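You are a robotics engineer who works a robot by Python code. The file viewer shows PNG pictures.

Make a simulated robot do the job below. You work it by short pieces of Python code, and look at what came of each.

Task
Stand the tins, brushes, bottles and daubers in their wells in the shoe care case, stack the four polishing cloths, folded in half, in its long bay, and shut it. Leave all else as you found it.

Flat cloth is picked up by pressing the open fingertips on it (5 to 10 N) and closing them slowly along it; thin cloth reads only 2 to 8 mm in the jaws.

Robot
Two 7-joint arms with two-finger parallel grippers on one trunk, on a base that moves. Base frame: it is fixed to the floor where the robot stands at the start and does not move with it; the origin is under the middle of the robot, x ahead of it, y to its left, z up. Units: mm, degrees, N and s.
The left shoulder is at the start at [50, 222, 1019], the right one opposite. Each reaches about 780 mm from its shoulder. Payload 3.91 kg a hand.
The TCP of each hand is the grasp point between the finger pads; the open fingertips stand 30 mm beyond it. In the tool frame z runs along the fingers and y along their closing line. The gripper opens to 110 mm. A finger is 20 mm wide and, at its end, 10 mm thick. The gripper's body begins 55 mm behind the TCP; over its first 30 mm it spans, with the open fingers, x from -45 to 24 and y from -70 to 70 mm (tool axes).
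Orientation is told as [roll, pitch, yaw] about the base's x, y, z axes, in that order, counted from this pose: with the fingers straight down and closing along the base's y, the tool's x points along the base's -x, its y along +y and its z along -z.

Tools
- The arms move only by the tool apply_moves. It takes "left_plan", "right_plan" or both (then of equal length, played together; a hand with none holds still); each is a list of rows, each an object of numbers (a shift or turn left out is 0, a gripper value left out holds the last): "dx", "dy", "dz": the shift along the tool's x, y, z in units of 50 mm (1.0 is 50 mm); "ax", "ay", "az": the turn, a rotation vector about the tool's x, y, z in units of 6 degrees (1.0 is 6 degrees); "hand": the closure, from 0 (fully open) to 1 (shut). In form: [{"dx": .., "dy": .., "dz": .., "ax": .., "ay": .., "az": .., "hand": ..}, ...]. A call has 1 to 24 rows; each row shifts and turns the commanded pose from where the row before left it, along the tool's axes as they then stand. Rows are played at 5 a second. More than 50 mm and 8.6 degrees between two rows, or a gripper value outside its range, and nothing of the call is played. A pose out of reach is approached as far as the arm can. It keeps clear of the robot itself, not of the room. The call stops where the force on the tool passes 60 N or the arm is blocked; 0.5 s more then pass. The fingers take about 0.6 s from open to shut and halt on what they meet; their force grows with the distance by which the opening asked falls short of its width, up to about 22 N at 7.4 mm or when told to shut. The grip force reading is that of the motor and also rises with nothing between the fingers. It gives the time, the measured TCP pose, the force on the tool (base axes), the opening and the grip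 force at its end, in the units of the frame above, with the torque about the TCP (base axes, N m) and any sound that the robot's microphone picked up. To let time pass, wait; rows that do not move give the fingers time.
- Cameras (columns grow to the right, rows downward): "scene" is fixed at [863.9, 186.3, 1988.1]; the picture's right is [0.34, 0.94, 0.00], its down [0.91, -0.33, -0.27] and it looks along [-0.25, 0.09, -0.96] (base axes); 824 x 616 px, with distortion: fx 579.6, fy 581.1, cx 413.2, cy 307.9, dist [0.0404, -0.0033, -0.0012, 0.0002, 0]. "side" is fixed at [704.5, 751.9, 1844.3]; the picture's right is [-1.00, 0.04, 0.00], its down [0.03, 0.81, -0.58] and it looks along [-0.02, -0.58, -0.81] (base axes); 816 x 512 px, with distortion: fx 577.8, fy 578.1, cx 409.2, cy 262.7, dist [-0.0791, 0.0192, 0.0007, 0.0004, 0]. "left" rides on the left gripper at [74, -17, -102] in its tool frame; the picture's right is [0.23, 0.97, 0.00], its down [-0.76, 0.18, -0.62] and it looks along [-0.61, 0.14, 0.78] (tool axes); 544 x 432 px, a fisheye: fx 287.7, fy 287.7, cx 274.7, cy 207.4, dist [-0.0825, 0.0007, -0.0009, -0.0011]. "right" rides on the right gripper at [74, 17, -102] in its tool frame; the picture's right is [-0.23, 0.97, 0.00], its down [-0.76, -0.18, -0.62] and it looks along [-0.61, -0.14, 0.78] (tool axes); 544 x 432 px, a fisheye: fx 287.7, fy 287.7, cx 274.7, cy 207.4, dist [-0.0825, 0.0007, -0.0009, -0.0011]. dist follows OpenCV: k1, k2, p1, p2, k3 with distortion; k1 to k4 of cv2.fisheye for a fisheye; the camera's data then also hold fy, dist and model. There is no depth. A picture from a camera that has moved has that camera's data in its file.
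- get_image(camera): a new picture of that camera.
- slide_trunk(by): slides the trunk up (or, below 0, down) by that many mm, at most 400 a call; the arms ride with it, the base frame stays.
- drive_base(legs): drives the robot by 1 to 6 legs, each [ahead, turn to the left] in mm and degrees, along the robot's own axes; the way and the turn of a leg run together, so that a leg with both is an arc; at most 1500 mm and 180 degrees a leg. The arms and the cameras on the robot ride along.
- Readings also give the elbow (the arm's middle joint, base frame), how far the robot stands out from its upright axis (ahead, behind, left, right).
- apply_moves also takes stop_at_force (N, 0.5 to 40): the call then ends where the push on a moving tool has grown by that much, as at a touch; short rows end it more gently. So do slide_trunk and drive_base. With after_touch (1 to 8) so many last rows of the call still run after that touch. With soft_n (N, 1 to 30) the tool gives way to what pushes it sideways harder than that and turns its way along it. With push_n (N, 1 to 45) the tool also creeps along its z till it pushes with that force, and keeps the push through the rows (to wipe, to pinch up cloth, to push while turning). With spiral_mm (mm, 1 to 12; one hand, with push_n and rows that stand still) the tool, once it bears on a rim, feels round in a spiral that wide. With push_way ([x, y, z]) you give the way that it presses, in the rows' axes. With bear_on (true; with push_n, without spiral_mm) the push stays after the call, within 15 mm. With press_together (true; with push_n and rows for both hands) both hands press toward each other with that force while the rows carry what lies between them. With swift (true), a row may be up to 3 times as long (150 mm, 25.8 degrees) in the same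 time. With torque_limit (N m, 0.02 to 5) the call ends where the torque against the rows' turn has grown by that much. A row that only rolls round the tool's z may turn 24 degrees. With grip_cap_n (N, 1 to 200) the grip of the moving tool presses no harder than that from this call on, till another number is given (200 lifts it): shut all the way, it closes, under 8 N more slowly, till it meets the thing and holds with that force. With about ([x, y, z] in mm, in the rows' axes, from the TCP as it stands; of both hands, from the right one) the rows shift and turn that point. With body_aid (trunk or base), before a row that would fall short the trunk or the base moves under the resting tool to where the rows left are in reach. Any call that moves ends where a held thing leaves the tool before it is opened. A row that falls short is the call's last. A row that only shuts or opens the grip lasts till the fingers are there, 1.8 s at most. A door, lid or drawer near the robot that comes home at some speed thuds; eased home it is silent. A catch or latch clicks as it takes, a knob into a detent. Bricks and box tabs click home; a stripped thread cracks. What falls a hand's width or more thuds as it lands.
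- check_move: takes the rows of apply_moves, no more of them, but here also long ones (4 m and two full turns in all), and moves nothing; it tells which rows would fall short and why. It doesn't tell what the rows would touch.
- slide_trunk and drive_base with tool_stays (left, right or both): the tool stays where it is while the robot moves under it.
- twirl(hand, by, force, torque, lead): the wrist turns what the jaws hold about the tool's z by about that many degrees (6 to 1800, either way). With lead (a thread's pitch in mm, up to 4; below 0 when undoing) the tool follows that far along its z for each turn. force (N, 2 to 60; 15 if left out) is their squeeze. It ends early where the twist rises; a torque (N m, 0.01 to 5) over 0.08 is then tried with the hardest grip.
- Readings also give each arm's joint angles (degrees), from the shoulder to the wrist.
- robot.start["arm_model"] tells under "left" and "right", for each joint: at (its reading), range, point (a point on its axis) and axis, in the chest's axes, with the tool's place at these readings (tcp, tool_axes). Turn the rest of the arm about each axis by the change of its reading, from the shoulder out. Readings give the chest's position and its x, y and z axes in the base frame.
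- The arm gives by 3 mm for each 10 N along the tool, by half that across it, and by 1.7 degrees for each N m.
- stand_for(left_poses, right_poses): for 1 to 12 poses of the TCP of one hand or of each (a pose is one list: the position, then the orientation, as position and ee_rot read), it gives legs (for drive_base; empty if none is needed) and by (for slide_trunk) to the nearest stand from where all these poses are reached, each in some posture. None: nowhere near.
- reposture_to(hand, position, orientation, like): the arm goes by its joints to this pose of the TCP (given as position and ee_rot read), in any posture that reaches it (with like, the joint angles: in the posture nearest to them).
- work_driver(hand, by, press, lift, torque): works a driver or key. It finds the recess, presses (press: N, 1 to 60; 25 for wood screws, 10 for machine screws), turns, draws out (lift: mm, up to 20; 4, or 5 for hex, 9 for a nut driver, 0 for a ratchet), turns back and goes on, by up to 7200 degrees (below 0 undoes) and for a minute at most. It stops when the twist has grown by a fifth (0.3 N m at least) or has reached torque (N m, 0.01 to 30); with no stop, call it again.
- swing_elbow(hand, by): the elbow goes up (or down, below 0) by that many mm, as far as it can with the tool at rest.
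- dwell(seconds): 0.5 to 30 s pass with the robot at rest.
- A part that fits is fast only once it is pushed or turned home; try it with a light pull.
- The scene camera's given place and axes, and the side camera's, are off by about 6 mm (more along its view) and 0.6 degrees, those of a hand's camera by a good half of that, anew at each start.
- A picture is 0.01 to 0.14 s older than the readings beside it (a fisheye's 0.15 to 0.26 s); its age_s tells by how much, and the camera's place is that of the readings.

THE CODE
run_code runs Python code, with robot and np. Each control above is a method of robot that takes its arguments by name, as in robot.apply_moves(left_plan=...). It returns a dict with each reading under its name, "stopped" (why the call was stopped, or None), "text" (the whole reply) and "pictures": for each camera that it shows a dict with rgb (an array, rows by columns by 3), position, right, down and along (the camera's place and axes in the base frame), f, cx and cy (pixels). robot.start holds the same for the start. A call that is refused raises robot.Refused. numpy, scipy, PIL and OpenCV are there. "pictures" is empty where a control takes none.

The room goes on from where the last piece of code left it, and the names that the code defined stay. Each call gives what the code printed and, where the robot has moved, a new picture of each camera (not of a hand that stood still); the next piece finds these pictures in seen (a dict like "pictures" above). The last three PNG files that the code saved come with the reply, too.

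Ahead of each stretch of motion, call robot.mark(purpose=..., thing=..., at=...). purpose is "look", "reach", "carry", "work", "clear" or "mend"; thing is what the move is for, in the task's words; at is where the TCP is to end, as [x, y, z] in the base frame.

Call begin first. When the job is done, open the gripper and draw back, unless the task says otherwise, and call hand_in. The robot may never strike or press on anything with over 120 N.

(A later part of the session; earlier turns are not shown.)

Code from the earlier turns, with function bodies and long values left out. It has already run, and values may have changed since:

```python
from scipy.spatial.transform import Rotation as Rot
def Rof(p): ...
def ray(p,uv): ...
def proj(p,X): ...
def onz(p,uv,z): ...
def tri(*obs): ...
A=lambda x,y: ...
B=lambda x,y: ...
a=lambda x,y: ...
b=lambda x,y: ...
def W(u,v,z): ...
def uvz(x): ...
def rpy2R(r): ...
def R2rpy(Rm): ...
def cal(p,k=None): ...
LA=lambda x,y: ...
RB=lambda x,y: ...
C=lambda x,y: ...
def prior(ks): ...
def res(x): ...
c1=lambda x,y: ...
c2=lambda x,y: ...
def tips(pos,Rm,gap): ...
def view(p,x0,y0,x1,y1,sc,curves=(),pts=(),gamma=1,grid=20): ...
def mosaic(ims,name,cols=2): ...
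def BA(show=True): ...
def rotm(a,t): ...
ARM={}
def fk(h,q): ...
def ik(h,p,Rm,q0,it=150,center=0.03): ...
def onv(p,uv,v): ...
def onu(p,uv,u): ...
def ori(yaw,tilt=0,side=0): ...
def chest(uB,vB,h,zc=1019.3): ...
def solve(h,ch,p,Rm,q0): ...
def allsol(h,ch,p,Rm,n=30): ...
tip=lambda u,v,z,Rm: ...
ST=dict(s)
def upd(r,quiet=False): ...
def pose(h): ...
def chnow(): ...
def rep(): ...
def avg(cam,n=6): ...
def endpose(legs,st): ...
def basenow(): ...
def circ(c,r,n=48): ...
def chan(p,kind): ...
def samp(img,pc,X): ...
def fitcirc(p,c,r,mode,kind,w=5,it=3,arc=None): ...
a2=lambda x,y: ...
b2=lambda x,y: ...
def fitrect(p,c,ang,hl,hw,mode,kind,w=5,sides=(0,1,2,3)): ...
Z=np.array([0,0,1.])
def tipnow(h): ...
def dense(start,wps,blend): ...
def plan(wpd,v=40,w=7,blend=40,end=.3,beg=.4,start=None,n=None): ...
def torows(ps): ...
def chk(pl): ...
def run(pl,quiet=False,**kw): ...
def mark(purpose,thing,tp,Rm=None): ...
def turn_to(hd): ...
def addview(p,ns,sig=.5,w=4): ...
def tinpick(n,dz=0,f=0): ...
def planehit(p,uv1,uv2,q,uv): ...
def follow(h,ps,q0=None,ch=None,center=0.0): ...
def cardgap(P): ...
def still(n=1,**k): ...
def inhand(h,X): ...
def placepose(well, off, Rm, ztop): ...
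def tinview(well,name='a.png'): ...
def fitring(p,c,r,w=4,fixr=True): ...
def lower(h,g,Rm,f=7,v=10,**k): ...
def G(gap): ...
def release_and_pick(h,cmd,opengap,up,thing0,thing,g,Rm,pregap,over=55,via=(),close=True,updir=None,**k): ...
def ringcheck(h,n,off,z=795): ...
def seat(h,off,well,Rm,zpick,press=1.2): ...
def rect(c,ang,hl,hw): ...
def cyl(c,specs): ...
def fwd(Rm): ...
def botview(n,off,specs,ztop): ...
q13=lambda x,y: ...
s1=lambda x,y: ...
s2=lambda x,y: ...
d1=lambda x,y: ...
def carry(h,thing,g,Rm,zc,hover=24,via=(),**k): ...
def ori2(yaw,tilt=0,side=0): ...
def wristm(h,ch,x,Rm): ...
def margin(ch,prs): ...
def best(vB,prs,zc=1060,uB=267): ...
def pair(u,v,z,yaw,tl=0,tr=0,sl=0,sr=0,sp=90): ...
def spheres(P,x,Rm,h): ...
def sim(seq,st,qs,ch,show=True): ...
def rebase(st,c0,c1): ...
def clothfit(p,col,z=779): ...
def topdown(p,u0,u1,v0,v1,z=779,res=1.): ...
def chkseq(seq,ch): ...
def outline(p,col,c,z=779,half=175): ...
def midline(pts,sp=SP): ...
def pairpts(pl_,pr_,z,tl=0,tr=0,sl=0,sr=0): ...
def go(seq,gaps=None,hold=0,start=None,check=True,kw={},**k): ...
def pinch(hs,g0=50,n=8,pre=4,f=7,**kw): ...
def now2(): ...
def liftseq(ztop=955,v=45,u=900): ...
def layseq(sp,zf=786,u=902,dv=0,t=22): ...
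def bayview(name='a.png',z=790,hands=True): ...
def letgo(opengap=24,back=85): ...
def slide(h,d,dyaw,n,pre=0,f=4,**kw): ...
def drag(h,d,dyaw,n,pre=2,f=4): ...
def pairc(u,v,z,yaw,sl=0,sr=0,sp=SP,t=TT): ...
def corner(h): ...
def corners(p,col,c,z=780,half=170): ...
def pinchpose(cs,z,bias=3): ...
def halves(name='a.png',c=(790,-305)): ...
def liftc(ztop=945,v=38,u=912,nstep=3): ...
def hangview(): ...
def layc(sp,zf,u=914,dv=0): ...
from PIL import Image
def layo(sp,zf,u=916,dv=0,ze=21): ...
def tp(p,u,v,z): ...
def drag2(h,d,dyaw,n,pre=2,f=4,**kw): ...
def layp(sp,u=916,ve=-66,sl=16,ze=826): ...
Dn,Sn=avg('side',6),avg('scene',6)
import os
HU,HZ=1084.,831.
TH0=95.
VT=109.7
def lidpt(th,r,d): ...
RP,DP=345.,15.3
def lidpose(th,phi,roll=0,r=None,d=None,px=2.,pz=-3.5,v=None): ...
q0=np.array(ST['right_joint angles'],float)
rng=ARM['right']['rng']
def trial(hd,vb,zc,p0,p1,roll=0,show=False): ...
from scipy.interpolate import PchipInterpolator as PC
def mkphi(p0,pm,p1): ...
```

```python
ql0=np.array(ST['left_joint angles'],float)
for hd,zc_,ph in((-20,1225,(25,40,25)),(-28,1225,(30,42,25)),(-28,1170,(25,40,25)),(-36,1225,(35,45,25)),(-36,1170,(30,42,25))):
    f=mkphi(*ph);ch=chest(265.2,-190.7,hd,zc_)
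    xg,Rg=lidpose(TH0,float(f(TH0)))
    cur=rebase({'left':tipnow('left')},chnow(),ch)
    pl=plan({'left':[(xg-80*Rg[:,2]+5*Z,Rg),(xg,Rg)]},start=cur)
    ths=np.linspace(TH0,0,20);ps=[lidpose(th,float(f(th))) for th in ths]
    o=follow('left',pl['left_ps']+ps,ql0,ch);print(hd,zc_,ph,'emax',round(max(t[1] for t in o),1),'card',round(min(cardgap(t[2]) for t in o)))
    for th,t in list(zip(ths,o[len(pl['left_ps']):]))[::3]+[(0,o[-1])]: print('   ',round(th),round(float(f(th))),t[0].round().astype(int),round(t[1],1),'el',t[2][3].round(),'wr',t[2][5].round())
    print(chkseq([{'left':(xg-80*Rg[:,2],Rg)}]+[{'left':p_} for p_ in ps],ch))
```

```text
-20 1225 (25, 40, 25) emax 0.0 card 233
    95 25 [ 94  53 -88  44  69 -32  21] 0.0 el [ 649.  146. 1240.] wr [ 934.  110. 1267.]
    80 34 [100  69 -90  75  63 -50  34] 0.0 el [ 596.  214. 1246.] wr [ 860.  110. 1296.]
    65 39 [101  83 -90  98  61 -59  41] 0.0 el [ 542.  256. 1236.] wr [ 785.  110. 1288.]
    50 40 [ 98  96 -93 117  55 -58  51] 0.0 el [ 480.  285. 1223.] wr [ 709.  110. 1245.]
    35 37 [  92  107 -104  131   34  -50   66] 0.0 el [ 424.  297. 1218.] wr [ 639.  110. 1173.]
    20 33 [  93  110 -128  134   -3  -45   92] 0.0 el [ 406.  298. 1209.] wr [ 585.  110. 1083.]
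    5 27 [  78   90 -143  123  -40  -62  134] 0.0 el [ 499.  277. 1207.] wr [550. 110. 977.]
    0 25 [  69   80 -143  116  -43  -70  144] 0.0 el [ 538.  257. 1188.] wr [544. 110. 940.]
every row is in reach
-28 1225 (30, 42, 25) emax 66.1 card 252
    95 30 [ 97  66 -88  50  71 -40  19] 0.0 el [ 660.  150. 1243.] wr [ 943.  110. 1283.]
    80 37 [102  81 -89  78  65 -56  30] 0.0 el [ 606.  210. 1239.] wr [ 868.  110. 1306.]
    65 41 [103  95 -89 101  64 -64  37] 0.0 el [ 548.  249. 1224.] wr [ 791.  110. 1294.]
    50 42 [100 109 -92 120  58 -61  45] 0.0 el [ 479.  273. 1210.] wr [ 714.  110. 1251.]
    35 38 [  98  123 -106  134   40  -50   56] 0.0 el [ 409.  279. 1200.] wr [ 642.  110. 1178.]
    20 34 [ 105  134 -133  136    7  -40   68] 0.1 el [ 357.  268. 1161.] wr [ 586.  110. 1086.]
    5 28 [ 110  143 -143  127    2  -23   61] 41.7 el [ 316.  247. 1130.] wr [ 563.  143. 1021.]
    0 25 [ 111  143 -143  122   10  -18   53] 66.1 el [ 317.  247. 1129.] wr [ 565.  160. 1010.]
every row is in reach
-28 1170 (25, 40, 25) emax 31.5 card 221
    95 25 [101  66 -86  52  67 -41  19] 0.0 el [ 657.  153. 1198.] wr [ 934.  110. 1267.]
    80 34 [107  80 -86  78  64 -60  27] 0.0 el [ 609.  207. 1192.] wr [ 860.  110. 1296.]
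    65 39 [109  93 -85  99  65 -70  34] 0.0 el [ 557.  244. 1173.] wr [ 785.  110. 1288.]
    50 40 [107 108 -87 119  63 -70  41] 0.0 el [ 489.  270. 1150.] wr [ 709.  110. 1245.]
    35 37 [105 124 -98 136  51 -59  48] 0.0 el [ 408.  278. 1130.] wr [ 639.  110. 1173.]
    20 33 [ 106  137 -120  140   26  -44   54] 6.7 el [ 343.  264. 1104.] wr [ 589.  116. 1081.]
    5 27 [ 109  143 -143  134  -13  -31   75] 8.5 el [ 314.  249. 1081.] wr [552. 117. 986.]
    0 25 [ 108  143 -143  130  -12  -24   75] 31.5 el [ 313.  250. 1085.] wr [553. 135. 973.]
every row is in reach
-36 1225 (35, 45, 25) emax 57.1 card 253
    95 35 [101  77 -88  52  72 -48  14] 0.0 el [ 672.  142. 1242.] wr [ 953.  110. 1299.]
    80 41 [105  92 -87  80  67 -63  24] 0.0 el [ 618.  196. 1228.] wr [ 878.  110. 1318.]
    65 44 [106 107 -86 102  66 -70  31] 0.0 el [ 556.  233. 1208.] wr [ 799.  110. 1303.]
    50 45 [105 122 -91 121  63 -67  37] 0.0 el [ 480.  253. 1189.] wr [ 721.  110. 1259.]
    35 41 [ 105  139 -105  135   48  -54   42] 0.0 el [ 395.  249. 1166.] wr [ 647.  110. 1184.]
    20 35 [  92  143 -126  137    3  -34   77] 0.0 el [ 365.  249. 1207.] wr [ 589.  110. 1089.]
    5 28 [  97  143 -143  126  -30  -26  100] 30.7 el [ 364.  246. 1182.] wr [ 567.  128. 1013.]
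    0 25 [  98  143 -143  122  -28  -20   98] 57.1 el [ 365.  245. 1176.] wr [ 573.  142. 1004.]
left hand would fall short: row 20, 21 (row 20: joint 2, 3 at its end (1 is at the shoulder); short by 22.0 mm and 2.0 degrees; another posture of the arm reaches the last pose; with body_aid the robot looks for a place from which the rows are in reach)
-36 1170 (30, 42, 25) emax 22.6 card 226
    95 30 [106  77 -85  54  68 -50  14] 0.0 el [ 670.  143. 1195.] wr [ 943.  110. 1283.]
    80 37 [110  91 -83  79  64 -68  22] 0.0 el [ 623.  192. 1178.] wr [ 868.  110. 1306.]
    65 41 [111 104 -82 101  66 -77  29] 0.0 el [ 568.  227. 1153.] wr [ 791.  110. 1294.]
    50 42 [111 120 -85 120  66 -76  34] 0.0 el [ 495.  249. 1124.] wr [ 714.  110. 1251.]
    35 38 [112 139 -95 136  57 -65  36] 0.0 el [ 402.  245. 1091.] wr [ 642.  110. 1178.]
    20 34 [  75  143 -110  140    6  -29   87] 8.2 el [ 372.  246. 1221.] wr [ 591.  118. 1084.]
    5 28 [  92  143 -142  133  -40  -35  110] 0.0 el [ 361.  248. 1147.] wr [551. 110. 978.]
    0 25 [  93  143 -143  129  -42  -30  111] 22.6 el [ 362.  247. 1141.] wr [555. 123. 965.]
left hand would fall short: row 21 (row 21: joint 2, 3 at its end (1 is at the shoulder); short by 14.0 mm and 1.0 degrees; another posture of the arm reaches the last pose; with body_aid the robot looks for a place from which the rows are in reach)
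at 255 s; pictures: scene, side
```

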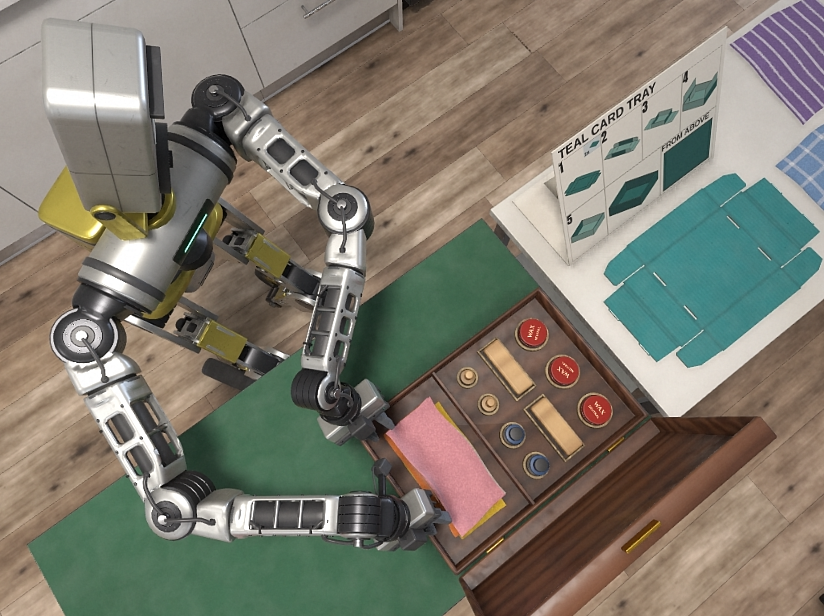

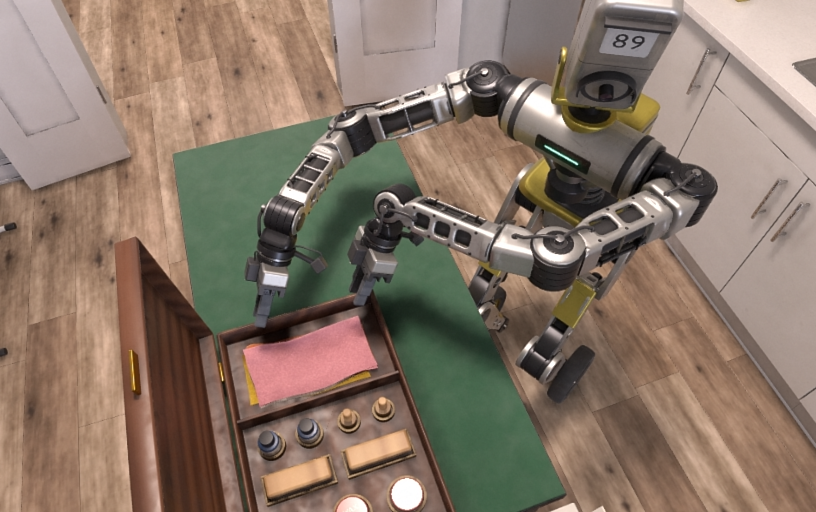

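```python
def nullscan(h,ps,q,ch):
    c,Rc=ch;x,Rm=ps;out=[]
    rs=np.random.RandomState(0)
    for k in range(60):
        qq,e=ik(h,Rc.T@(x-30*Rm[:,2]-c),Rc.T@Rm,np.clip(q+rs.randn(7)*35,rng[:,0]+1,rng[:,1]-1),it=60,center=0)
        if e<1: out.append((np.minimum(qq-rng[:,0],rng[:,1]-qq).min(),qq,uvz(fk(h,qq)[2][3]@Rc.T+c)))
    out.sort(key=lambda t:t[2][2]);return out
for hd,zc_,ph in((-16,1230,(24,40,25)),(-19,1230,(28,42,26)),(-19,1190,(25,42,26))):
    f=mkphi(*ph);ch=chest(265.2,-190.7,hd,zc_)
    xg,Rg=lidpose(TH0,float(f(TH0)))
    cur=rebase({'left':tipnow('left')},chnow(),ch)
    pl=plan({'left':[(xg-80*Rg[:,2]+5*Z,Rg),(xg,Rg)]},start=cur)
    ths=np.linspace(TH0,0,20);ps=[lidpose(th,float(f(th))) for th in ths]
    o=follow('left',pl['left_ps']+ps,ql0,ch);print(hd,zc_,ph,'emax',round(max(t[1] for t in o),1),'card',round(min(cardgap(t[2]) for t in o)))
    for th,t in list(zip(ths,o[len(pl['left_ps']):]))[::3]+[(0,o[-1])]: print('   ',round(th),round(float(f(th))),t[0].round().astype(int),round(t[1],1),'el',t[2][3].round(),'wr',t[2][5].round())
    print(chkseq([{'left':(xg-80*Rg[:,2],Rg)}]+[{'left':p_} for p_ in ps],ch))
    for m,qq,el in nullscan('left',ps[-1],o[-1][0],ch)[::6]: print('      ',round(m),qq.round().astype(int),el.round())
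```

```text
-16 1230 (24, 40, 25) emax 0.1 card 230
    95 24 [ 93  44 -87  37  71 -30  18] 0.0 el [ 645.  133. 1241.] wr [ 932.  110. 1263.]
    80 33 [ 98  62 -90  71  63 -48  34] 0.0 el [ 593.  212. 1252.] wr [ 859.  110. 1294.]
    65 39 [ 99  76 -91  95  61 -57  42] 0.0 el [ 540.  257. 1245.] wr [ 785.  110. 1288.]
    50 40 [ 96  89 -93 115  54 -57  53] 0.0 el [ 482.  287. 1232.] wr [ 709.  110. 1245.]
    35 37 [  89   99 -102  129   33  -50   69] 0.0 el [ 430.  302. 1226.] wr [ 639.  110. 1173.]
    20 33 [  84  100 -121  132   -5  -47   98] 0.0 el [ 423.  303. 1224.] wr [ 585.  110. 1083.]
    5 27 [  75   84 -138  121  -37  -61  133] 0.0 el [ 495.  281. 1203.] wr [550. 110. 977.]
    0 25 [  69   75 -141  114  -41  -69  142] 0.1 el [ 527.  261. 1185.] wr [544. 110. 940.]
every row is in reach
       26 [  4  79 -67 114 -45 -59 130] [ 467.  283. 1157.]
       26 [  43   79 -110  114  -43  -64  136] [ 498.  275. 1172.]
       24 [  51   79 -119  114  -43  -65  138] [ 505.  272. 1175.]
       15 [  59   78 -128  114  -42  -66  139] [ 512.  269. 1178.]
       7 [  66   76 -136  114  -42  -68  141] [ 521.  264. 1182.]
       2 [  70   75 -141  114  -41  -69  142] [ 528.  261. 1185.]
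       1 [  71   75 -142  114  -41  -69  142] [ 530.  260. 1186.]
       0 [  71   75 -143  114  -41  -69  143] [ 530.  260. 1186.]
       0 [  71   75 -143  114  -41  -69  143] [ 530.  260. 1186.]
       0 [  71   75 -143  114  -41  -69  143] [ 530.  260. 1186.]
-19 1230 (28, 42, 26) emax 0.0 card 234
    95 28 [ 94  49 -85  38  72 -36  15] 0.0 el [ 653.  133. 1245.] wr [ 939.  110. 1277.]
    80 36 [ 99  66 -88  72  65 -52  31] 0.0 el [ 600.  209. 1252.] wr [ 866.  110. 1303.]
    65 41 [ 99  80 -89  95  63 -60  40] 0.0 el [ 546.  254. 1242.] wr [ 790.  110. 1294.]
    50 42 [ 96  93 -92 116  57 -59  50] 0.0 el [ 485.  284. 1230.] wr [ 714.  110. 1251.]
    35 39 [  90  104 -102  130   36  -50   66] 0.0 el [ 429.  298. 1226.] wr [ 643.  110. 1178.]
    20 34 [  88  106 -124  133   -2  -45   94] 0.0 el [ 416.  300. 1221.] wr [ 588.  110. 1088.]
    5 28 [  78   88 -143  122  -38  -61  133] 0.0 el [ 500.  278. 1210.] wr [552. 110. 981.]
    0 26 [  70   79 -143  116  -42  -69  143] 0.0 el [ 536.  257. 1191.] wr [545. 110. 943.]
every row is in reach
       24 [ 15  83 -82 116 -44 -63 135] [ 497.  274. 1175.]
       24 [  43   82 -113  116  -43  -65  139] [ 513.  268. 1182.]
       19 [  54   81 -124  116  -43  -66  140] [ 520.  265. 1185.]
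       13 [  59   81 -130  116  -43  -67  141] [ 524.  263. 1187.]
       4 [  66   80 -139  116  -42  -68  142] [ 532.  260. 1189.]
       0 [  70   79 -143  116  -42  -69  143] [ 536.  257. 1191.]
       0 [  70   79 -143  116  -42  -69  143] [ 536.  257. 1191.]
       0 [  70   79 -143  116  -42  -69  143] [ 536.  257. 1191.]
       0 [  70   79 -143  116  -42  -69  143] [ 536.  257. 1191.]
       0 [  70   79 -143  116  -42  -69  143] [ 536.  257. 1191.]
-19 1190 (25, 42, 26) emax 0.0 card 223
    95 25 [ 97  49 -84  40  70 -37  15] 0.0 el [ 651.  136. 1217.] wr [ 934.  110. 1267.]
    80 35 [102  65 -86  70  66 -56  29] 0.0 el [ 602.  205. 1222.] wr [ 863.  110. 1299.]
    65 41 [104  78 -87  93  66 -66  37] 0.0 el [ 551.  250. 1210.] wr [ 789.  110. 1293.]
    50 42 [101  92 -89 114  62 -66  46] 0.0 el [ 490.  282. 1192.] wr [ 714.  110. 1251.]
    35 39 [ 95 105 -97 131  46 -56  58] 0.0 el [ 424.  299. 1182.] wr [ 643.  110. 1178.]
    20 34 [  92  111 -118  137   12  -46   80] 0.0 el [ 391.  301. 1177.] wr [ 588.  110. 1088.]
    5 28 [  88   99 -143  129  -33  -53  120] 0.0 el [ 446.  295. 1175.] wr [552. 110. 981.]
    0 26 [  78   89 -143  123  -41  -63  134] 0.0 el [ 495.  280. 1171.] wr [545. 110. 943.]
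every row is in reach
       17 [ 27  89 -92 123 -41 -62 133] [ 491.  281. 1169.]
       17 [  44   89 -109  123  -41  -62  133] [ 492.  281. 1169.]
       17 [  61   89 -125  123  -41  -62  134] [ 493.  280. 1170.]
       9 [  69   89 -134  123  -41  -63  134] [ 494.  280. 1170.]
       3 [  75   89 -140  123  -41  -63  134] [ 494.  280. 1171.]
       0 [  78   89 -143  123  -41  -63  134] [ 495.  280. 1171.]
       0 [  78   89 -143  123  -41  -63  134] [ 495.  280. 1171.]
       0 [  78   89 -143  123  -41  -63  134] [ 495.  280. 1171.]
       0 [  78   89 -143  123  -41  -63  134] [ 495.  280. 1171.]
       0 [  78   89 -143  123  -41  -63  134] [ 495.  280. 1171.]
at 255 s; pictures: scene, side
```

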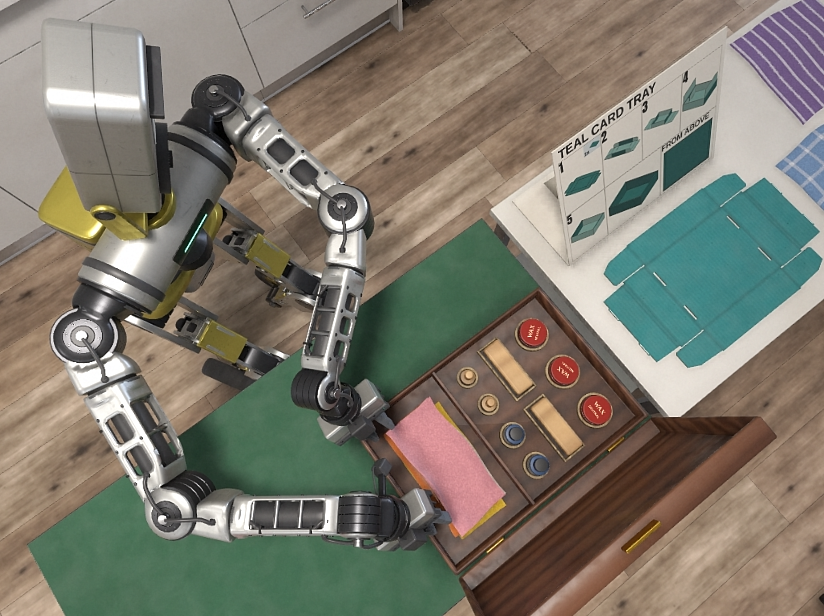

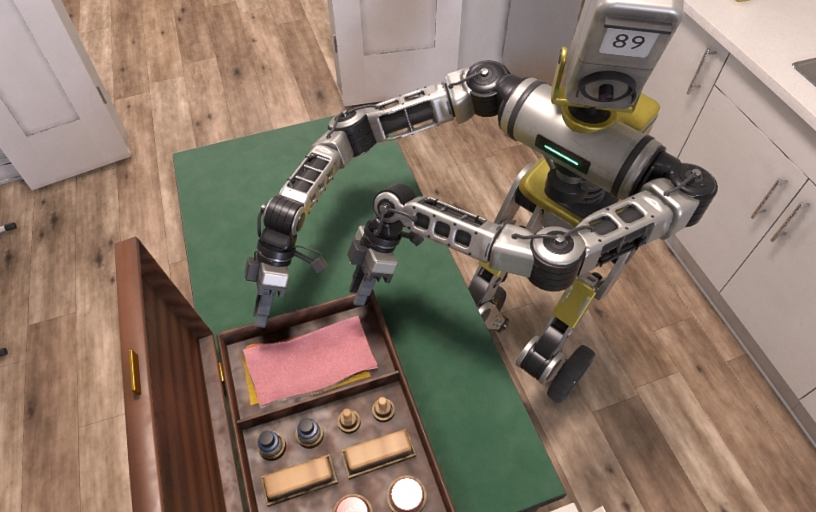

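```python
fphi=mkphi(26,40,26);HL=-17;ZL=1228
x,Rm=tipnow('left');cur=(x+(ZL-chnow()[0][2])*Z,Rm);q=ql0.copy();em=0
for h_ in np.linspace(29,HL,12):
    q,e,P=follow('left',[cur],q,chest(265.2,-190.7,h_,ZL))[0];em=max(em,e)
print(q.round(),em)
assert em<3
xg,Rg=lidpose(TH0,float(fphi(TH0)))
mark('reach','lid of the shoe care case',xg,Rg)
r=upd(robot.slide_trunk(by=round(float(ZL-chnow()[0][2]))),True)
r=upd(robot.drive_base(legs=[[0,round(float(HL-basenow()[2]),1)]],tool_stays='left'))
if not r['stopped']:
    pl=plan({'left':[(xg-62*Rg[:,2]+3*Z,Rg,88)]},v=38,w=7)
    c_=chk(pl);print(c_)
    if 'short' not in c_:
        pl['left']+=still(1);r=run(pl)
        QL=avg('left',4);Dn,Sn=avg('side',3),avg('scene',3)
        tabp=[W(u_,v_,z_) for u_,z_ in((1127.3,1177.7),(1125.9,1162.6)) for v_ in(80.2,139.4)]
        Image.fromarray(view(QL,100,0,460,260,4.5,pts=tabp,gamma=.8)).save('tab.png')
```

```text
[ 93.  51. -95. 115.  62. -95.  78.] 0.018942491399252623
t 264.6 stopped None | chest [ 265.  -190.6 1228.8] head -16.66 [308.8, -100.8, 0.2]
  left tip [ 796.8  -78.  1033.2] rpy [14.5, -26.2, 10.7] F [ 0.4 -1.5 -0.4] gap 26.1 gf 0.0 q [ 94  51 -95 116  62 -95  78] el [ 634.  159. 1240.]
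  right tip [ 836.9 -642.  1028.5] rpy [28.8, -24.3, -41.2] F [-1.5 -2.4 -3.9] gap 26.1 gf 0.1 q [ 70  39 -59  70  61 -65  61] el [ 421. -651. 1157.]
every row is in reach
  >> ["left joints allow a turn about the tool's z of: [210.0, -150.0]", 'stops so far: 1']
t 267.4 stopped None | chest [ 265.2 -190.7 1231.9] head -16.66 [308.8, -100.8, 0.2]
  left tip [1077.6  110.1 1203.5] rpy [-0.2, -63.7, 17.2] F [-1.7 -1.5 -2.7] gap 88.1 gf 0.0 q [ 96  59 -86  64  59 -42  32] el [ 608.  195. 1251.]
  right tip [ 836.8 -642.2 1027.9] rpy [28.8, -24.2, -41.2] F [-0.5 -1.3 -4.1] gap 26.1 gf 0.0 q [ 70  39 -59  70  61 -64  61] el [ 421. -651. 1158.]
at 267 s; pictures: scene, right, left, side, tab.png
```

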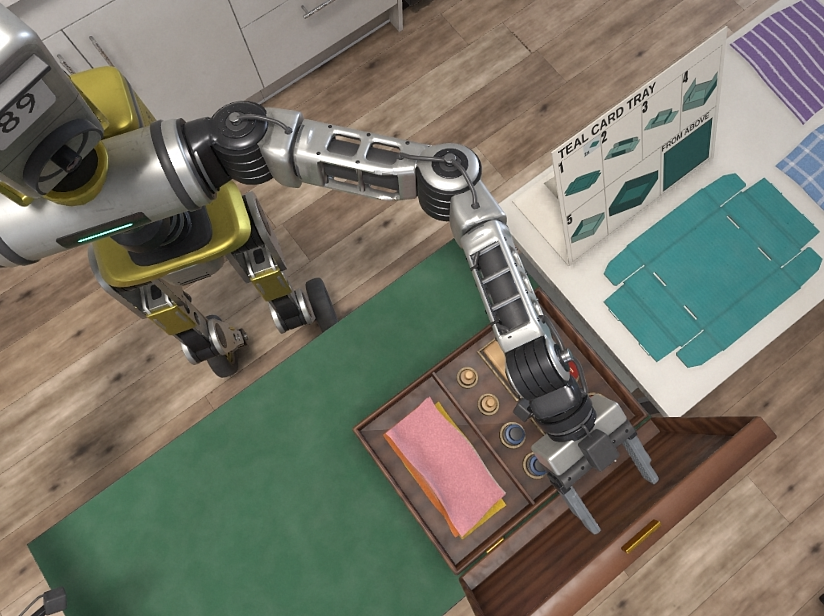

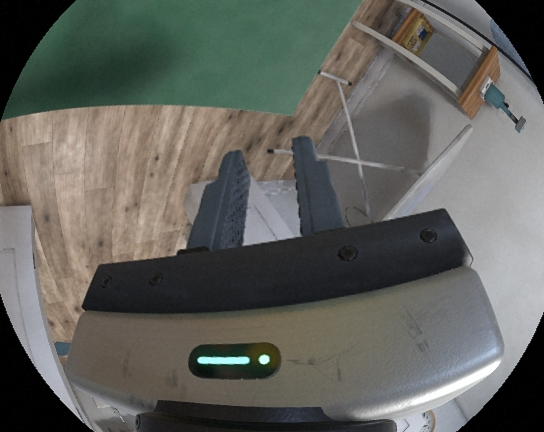

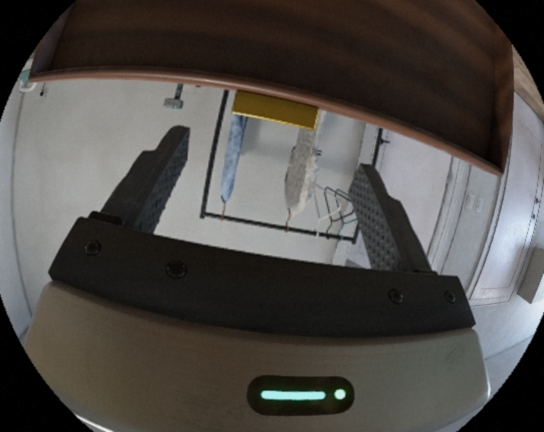

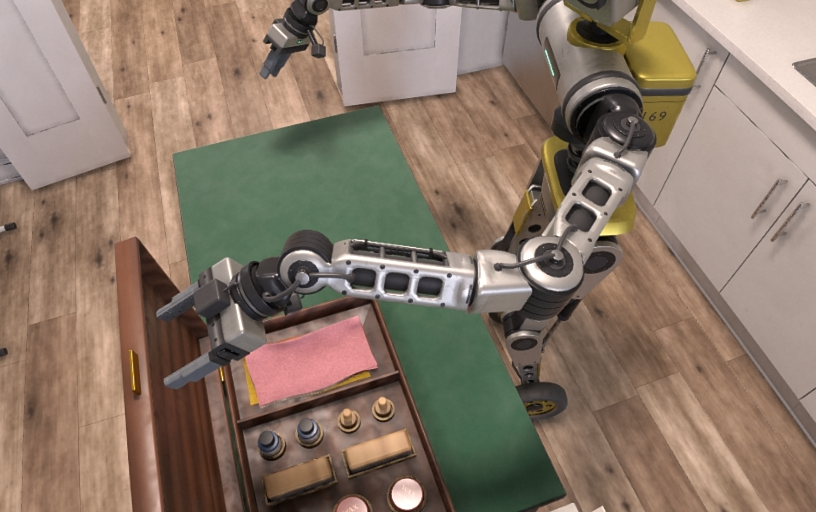

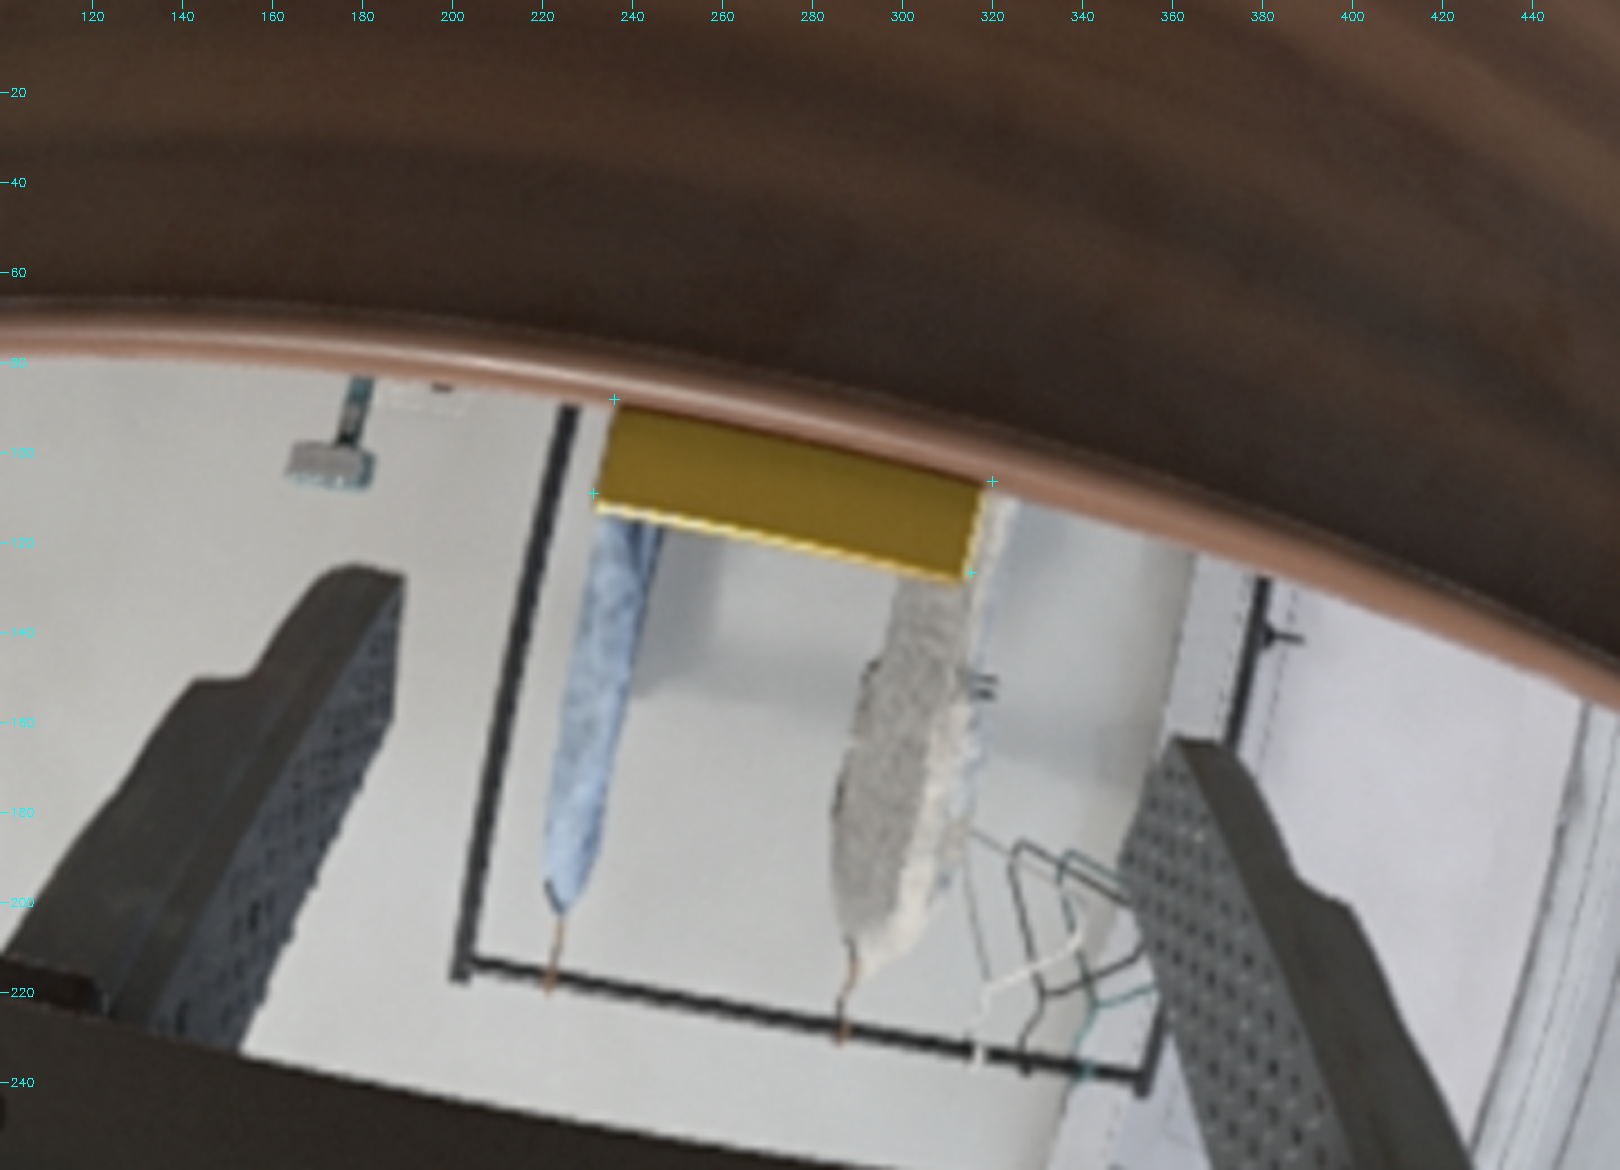

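```python
RP,DP,VT=345.9,15.8,109.6
xg,Rg=lidpose(TH0,float(fphi(TH0)));print(uvz(xg))
mark('reach','lid of the shoe care case',xg,Rg)
pl=plan({'left':[(xg,Rg,74)]},v=20,w=7)
c_=chk(pl);assert 'short' not in c_,c_
r=run(pl)
if not r['stopped'] and np.linalg.norm(tipnow('left')[0]-xg)<2.5:
    r=run({'left':still(1,hand=1.0)},grip_cap_n=200)
QL=avg('left',3);Dn,Sn=avg('side',3),avg('scene',3)
mosaic([view(QL,180,90,370,230,5,gamma=.8),view(Dn,95,310,205,430,5.8),view(Sn,590,480,700,590,6)],'tab.png',3)
```

```text
[1133.9  109.6 1174.5]
  >> ["left joints allow a turn about the tool's z of: [190.0, -160.0]", 'stops so far: 1']
t 269.0 stopped None | chest [ 265.3 -190.8 1231.9] head -16.66 [308.8, -100.8, 0.2]
  left tip [1133.8  108.7 1174.1] rpy [0.0, -64.3, 16.9] F [-3.4 -1.4 -1.1] gap 74.1 gf 0.0 q [ 92  45 -82  36  70 -33  15] el [ 649.  130. 1241.]
  right tip [ 837.  -642.3 1028.1] rpy [28.8, -24.2, -41.2] F [-0.4 -1.1 -3.9] gap 26.1 gf 0.1 q [ 70  39 -59  70  61 -64  61] el [ 421. -651. 1158.]
  >> ['left_mean force: [-2.37, -1.83, -0.81]', 'right_mean force: [-0.05, -1.21, -3.89]', "left joints allow a turn about the tool's z of: [190.0, -160.0]", 'stops so far: 1']
t 269.9 stopped None | chest [ 265.1 -190.7 1231.9] head -16.66 [308.8, -100.8, 0.2]
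  left tip [1134.2  109.3 1174.8] rpy [0.1, -64.3, 16.8] F [-2.6 -1.  -0.7] gap 60.1 gf 21.6 q [ 92  44 -82  36  70 -33  14] el [ 649.  129. 1241.]
  right tip [ 836.8 -642.2 1028.2] rpy [28.8, -24.2, -41.2] F [-0.4 -1.1 -3.9] gap 26.1 gf 0.1 q [ 70  39 -59  70  61 -64  61] el [ 421. -651. 1158.]
at 270 s; pictures: scene, left, side
```

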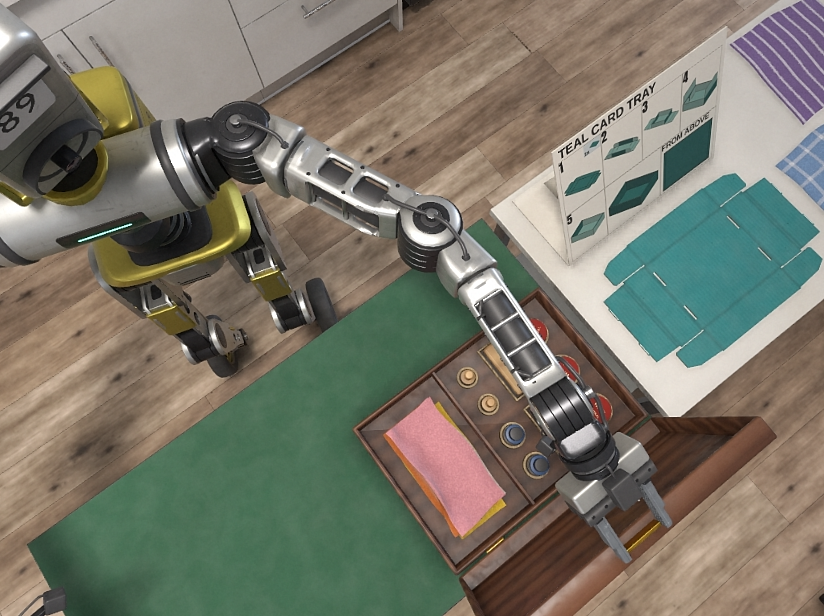

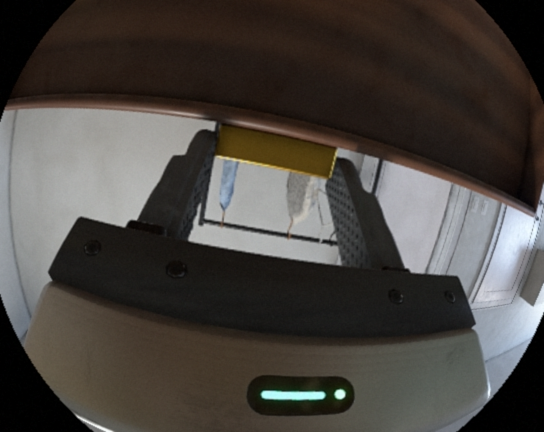

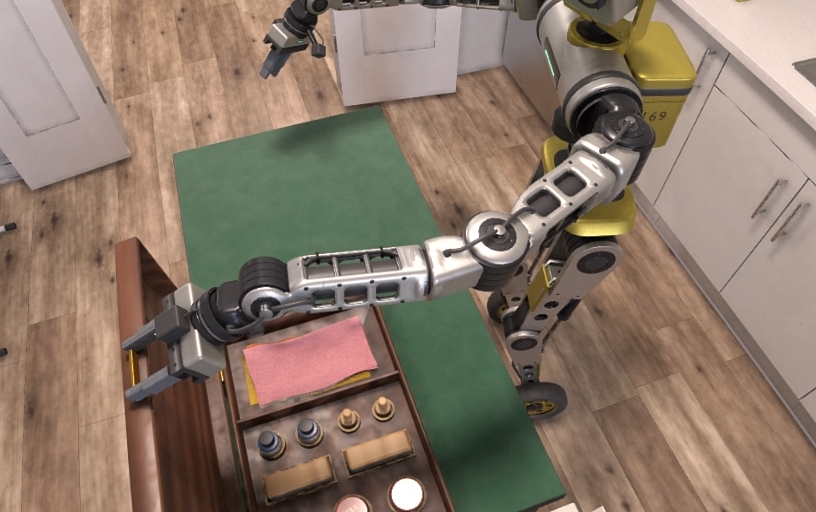

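View /workdir/runs/start0/tab.png

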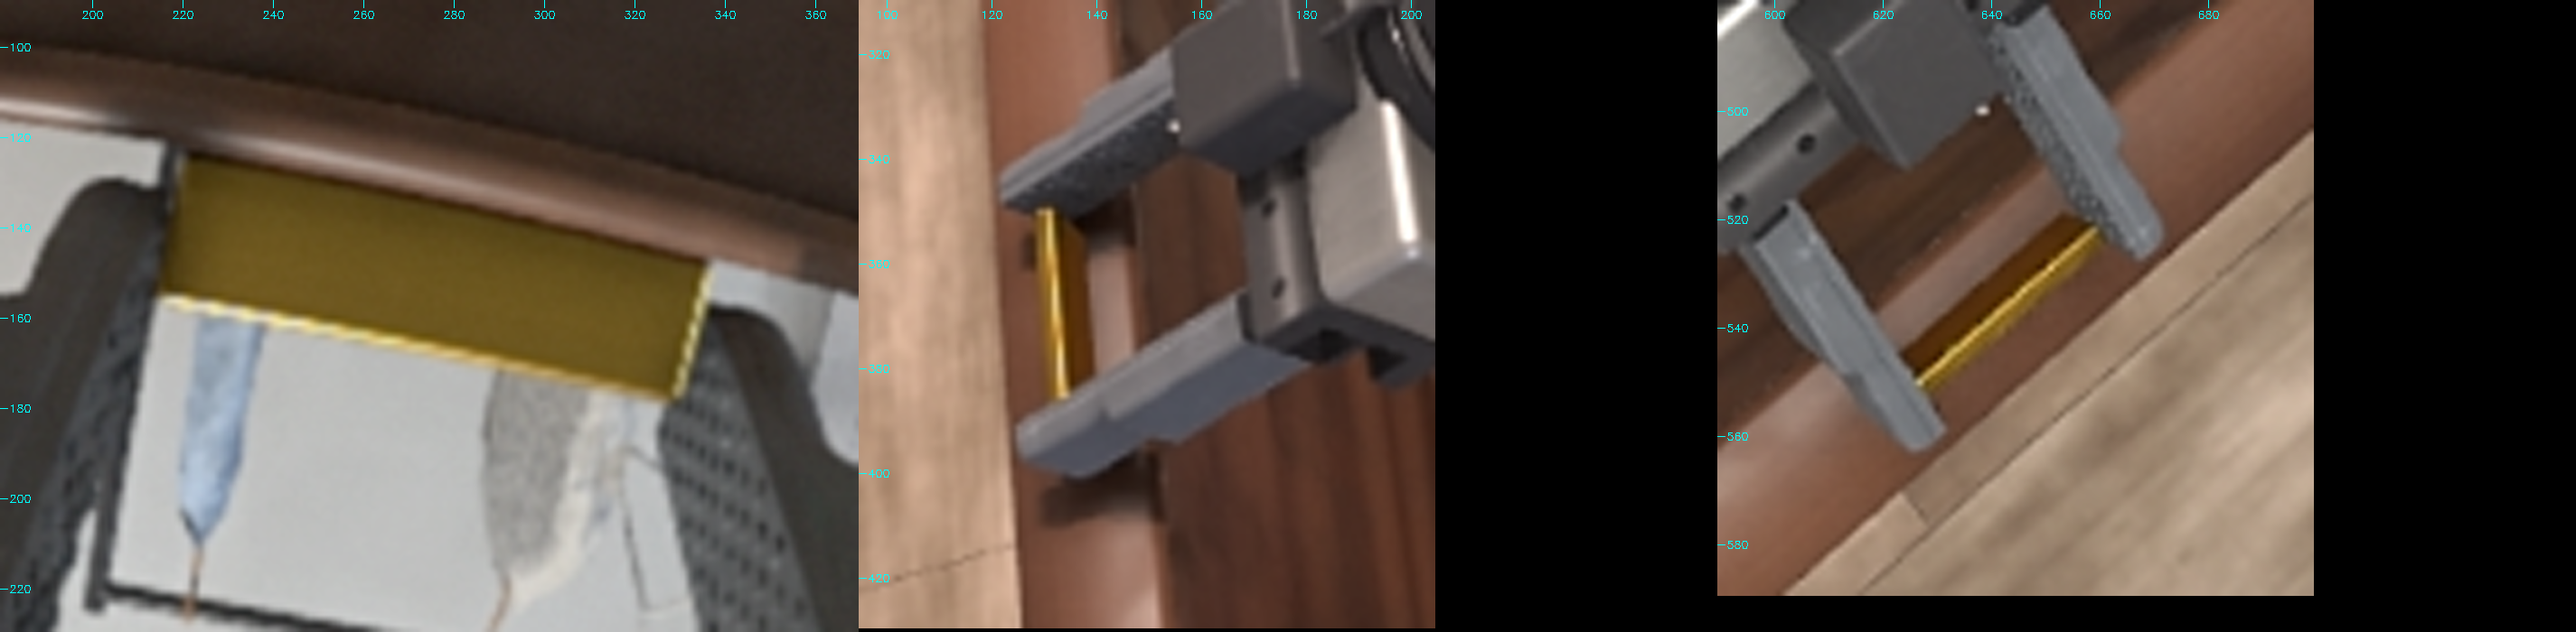

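```python
def arc(t0,t1,n,ease=(1,1),**kw):
    s_=np.linspace(0,1,n+1);w_=np.ones(n)
    if ease[0]: w_[:3]*=[.35,.65,.9][:n]
    if ease[1]: w_[-3:]*=[.85,.6,.3][-n:]
    s_=np.r_[0,np.cumsum(w_)/w_.sum()]
    return [lidpose(th,float(fphi(max(th,0))),**kw) for th in t0+(t1-t0)*s_]
def lidstate():
    x,Rm=tipnow('left');p=uvz(x+2*Rm[:,0]-3.5*Rm[:,2]);du,dz=p[0]-HU,p[2]-HZ
    th=np.degrees(np.arctan2(dz,-du))-np.degrees(np.arctan2(DP,RP));rr=np.hypot(du,dz)-np.hypot(RP,DP)
    F=uvz(np.array(ST.get('left_ft_force')));er=np.array([du,dz])/np.hypot(du,dz);et=np.array([er[1],-er[0]])
    print('theta %.1f radial err %.1f v %.1f  F radial %.1f  F opening %.1f Fv %.1f'%(th,rr,p[1],F[[0,2]]@er,F[[0,2]]@et,F[1]));return th
def lidview(name):
    QL=avg('left',2);Dn,Sn=avg('side',2),avg('scene',2);x=tipnow('left')[0]
    a_=proj(cal(Dn),x)[0];b_=proj(cal(Sn),x)[0]
    mosaic([view(QL,180,90,370,230,3.6,gamma=.8),view(Dn,a_[0]-55,a_[1]-55,a_[0]+55,a_[1]+55,4.6),view(Sn,b_[0]-55,b_[1]-55,b_[0]+55,b_[1]+55,4.6)],name,3)
lidstate()
mark('work','lid of the shoe care case',*lidpose(0,float(fphi(0))))
pl={'left':torows(arc(TH0,62,11))};c_=chk(pl);assert 'short' not in c_,c_
r=run(pl);lidstate();lidview('lid1.png')
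```

```text
theta 95.0 radial err 0.3 v 109.3  F radial -1.0  F opening -2.5 Fv -1.0
  >> ["left joints allow a turn about the tool's z of: [220.0, -130.0]", 'stops so far: 1']
t 272.6 stopped None | chest [ 265.2 -190.4 1227.4] head -16.66 [308.8, -100.8, 0.2]
  left tip [ 940.2  110.  1142.5] rpy [0.0, -51.0, 16.9] F [0.2 1.3 0.5] gap 59.7 gf 21.6 q [ 96  80 -87 100  60 -59  44] el [ 529.  264. 1237.]
  right tip [ 837.1 -641.8 1028.5] rpy [28.8, -24.2, -41.2] F [ 0.4 -0.1 -4.1] gap 26.1 gf 0.1 q [ 70  39 -59  70  61 -65  61] el [ 421. -651. 1156.]
theta 62.0 radial err -0.9 v 110.0  F radial 0.4  F opening 0.4 Fv 1.3
at 273 s; pictures: scene, left, side
```

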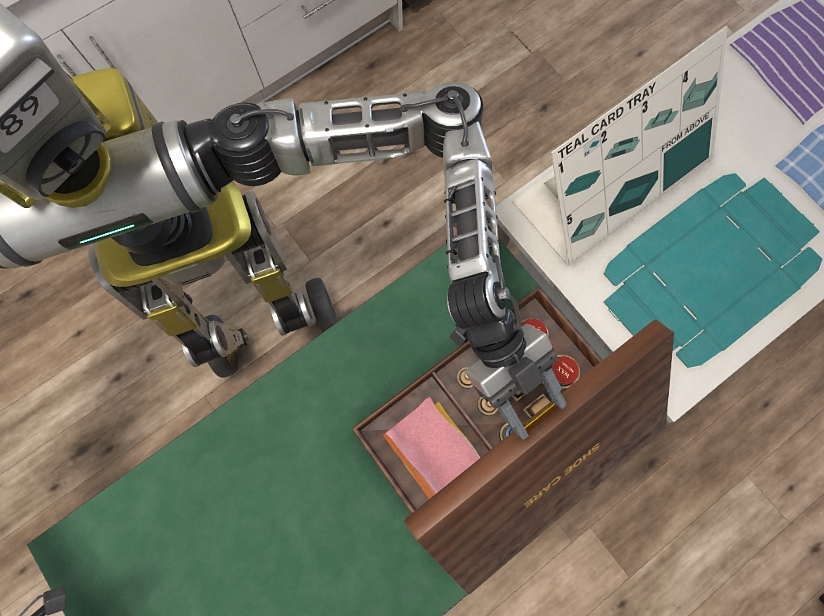

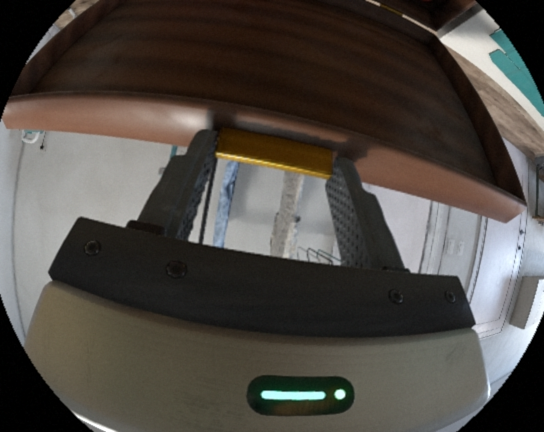

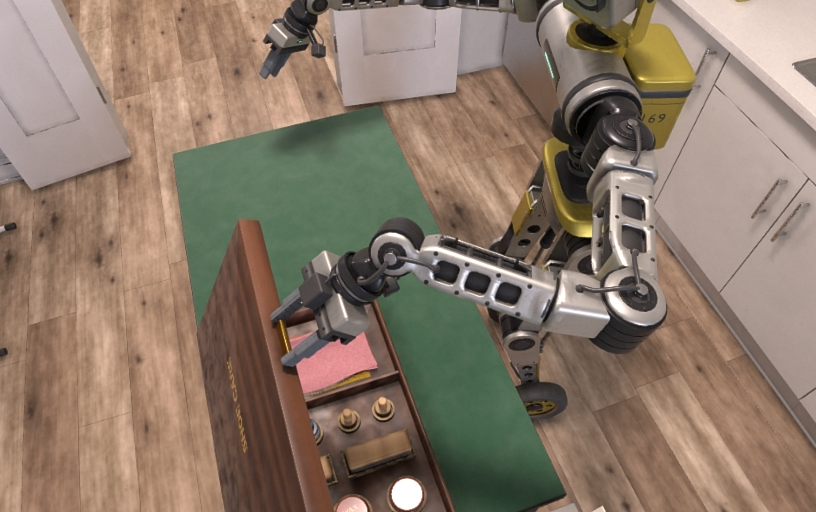

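```python
ps=arc(62,3.5,20)
o=follow('left',ps);print('card',round(min(cardgap(t[2]) for t in o)),'e',max(t[1] for t in o),o[-1][0].round())
pl={'left':torows(ps)};c_=chk(pl);print(c_);assert 'short' not in c_,c_
r=run(pl);lidstate();lidview('lid2.png')
```

```text
card 234 e 0.053834287303140195 [  73.   83. -138.  120.  -38.  -62.  134.]
every row is in reach
  >> ["left joints allow a turn about the tool's z of: [300.0, -40.0]", 'stops so far: 1']
t 277.1 stopped None | chest [ 265.4 -190.2 1228.5] head -16.66 [308.8, -100.8, 0.2]
  left tip [744.9 110.7 865.8] rpy [-0.1, -62.6, 17.0] F [ 0.   2.4 -0.8] gap 59.7 gf 22.1 q [  59   84 -124  120  -39  -61  133] el [ 494.  280. 1195.]
  right tip [ 837.1 -641.7 1028.4] rpy [28.8, -24.3, -41.2] F [ 0.4 -1.5 -3.8] gap 26.1 gf 0.0 q [ 70  39 -59  70  61 -65  61] el [ 421. -651. 1157.]
theta 3.1 radial err -1.4 v 110.7  F radial -0.1  F opening -0.8 Fv 2.4
at 277 s; pictures: scene, left, side
```

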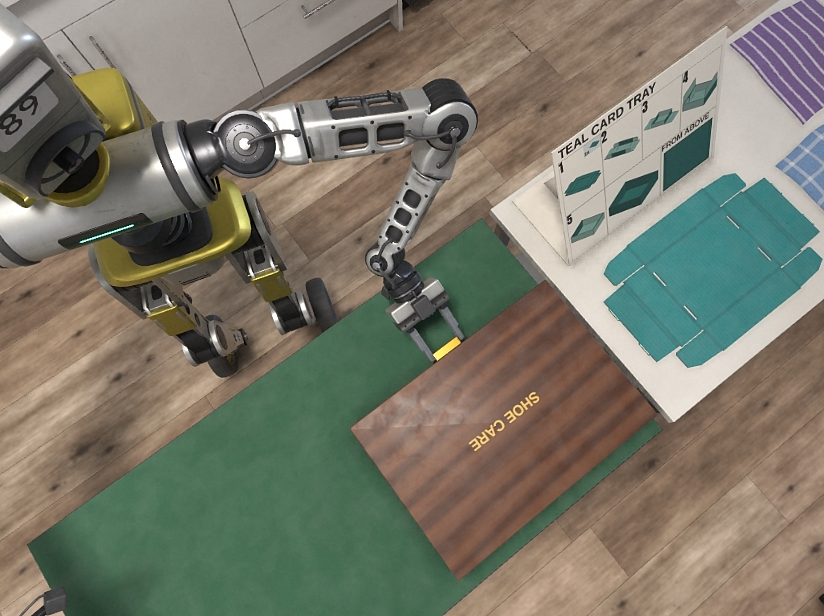

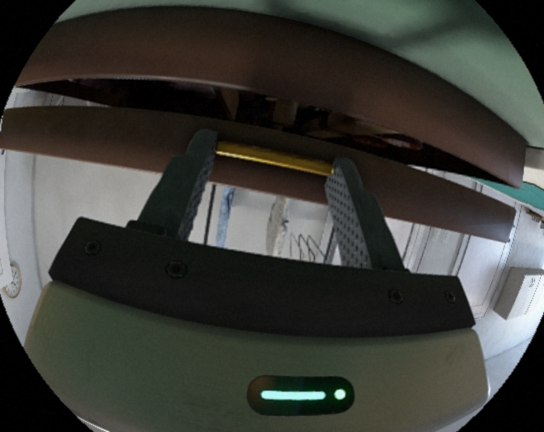

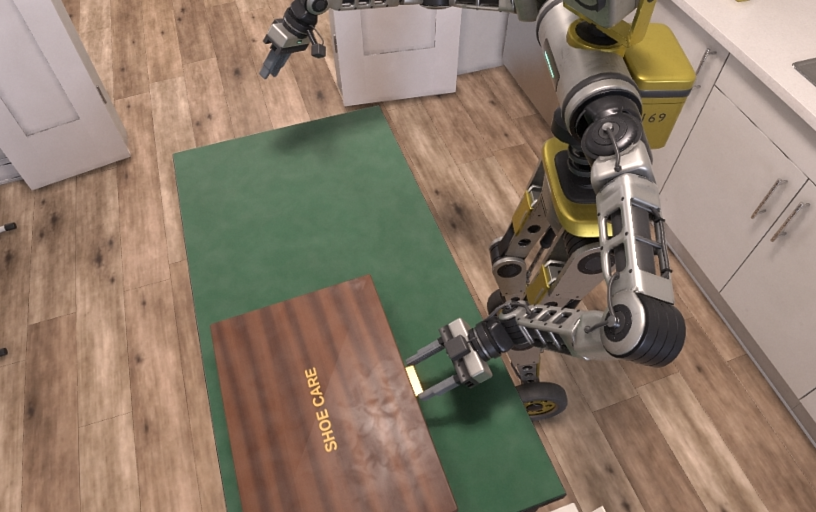

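```python
ths=[3.5,2.8,2.1,1.5,1.0,.6,.25,0,-.2,-.4]
pl={'left':torows([lidpose(th,float(fphi(max(th,0)))) for th in ths])+still(2)}
r=run(pl,stop_at_force=7);lidstate()
QL=avg('left',4);Image.fromarray(view(QL,0,0,544,260,3,gamma=.7)).save('shut1.png')
```

```text
>> ["left joints allow a turn about the tool's z of: [310.0, -30.0]", 'stops so far: 1', "stopped in row 9 (left hand): the force on the tool changed by as much as was asked; the commanded pose now lies on the row's line, as far along as the tool got"]
t 279.4 stopped stopped in row 9 (left hand): the force on the tool changed by as much as was asked; the commanded pose now lies on the row's line, as far along as the tool got | chest [ 265.3 -190.6 1228.4] head -16.67 [308.8, -100.8, 0.2]
  left tip [743.6 110.6 847.8] rpy [0.0, -64.4, 16.9] F [-1.2  0.9 -0.5] gap 60.1 gf 21.7 q [  56   80 -124  115  -42  -65  138] el [ 509.  271. 1180.]
  right tip [ 836.9 -642.  1028.3] rpy [28.8, -24.2, -41.2] F [ 0.  -1.9 -3.2] gap 26.1 gf 0.1 q [ 70  39 -59  70  61 -65  61] el [ 421. -651. 1157.]
theta 0.1 radial err -1.5 v 110.6  F radial 1.2  F opening -0.6 Fv 0.9
at 279 s; pictures: scene, left, side, shut1.png
```

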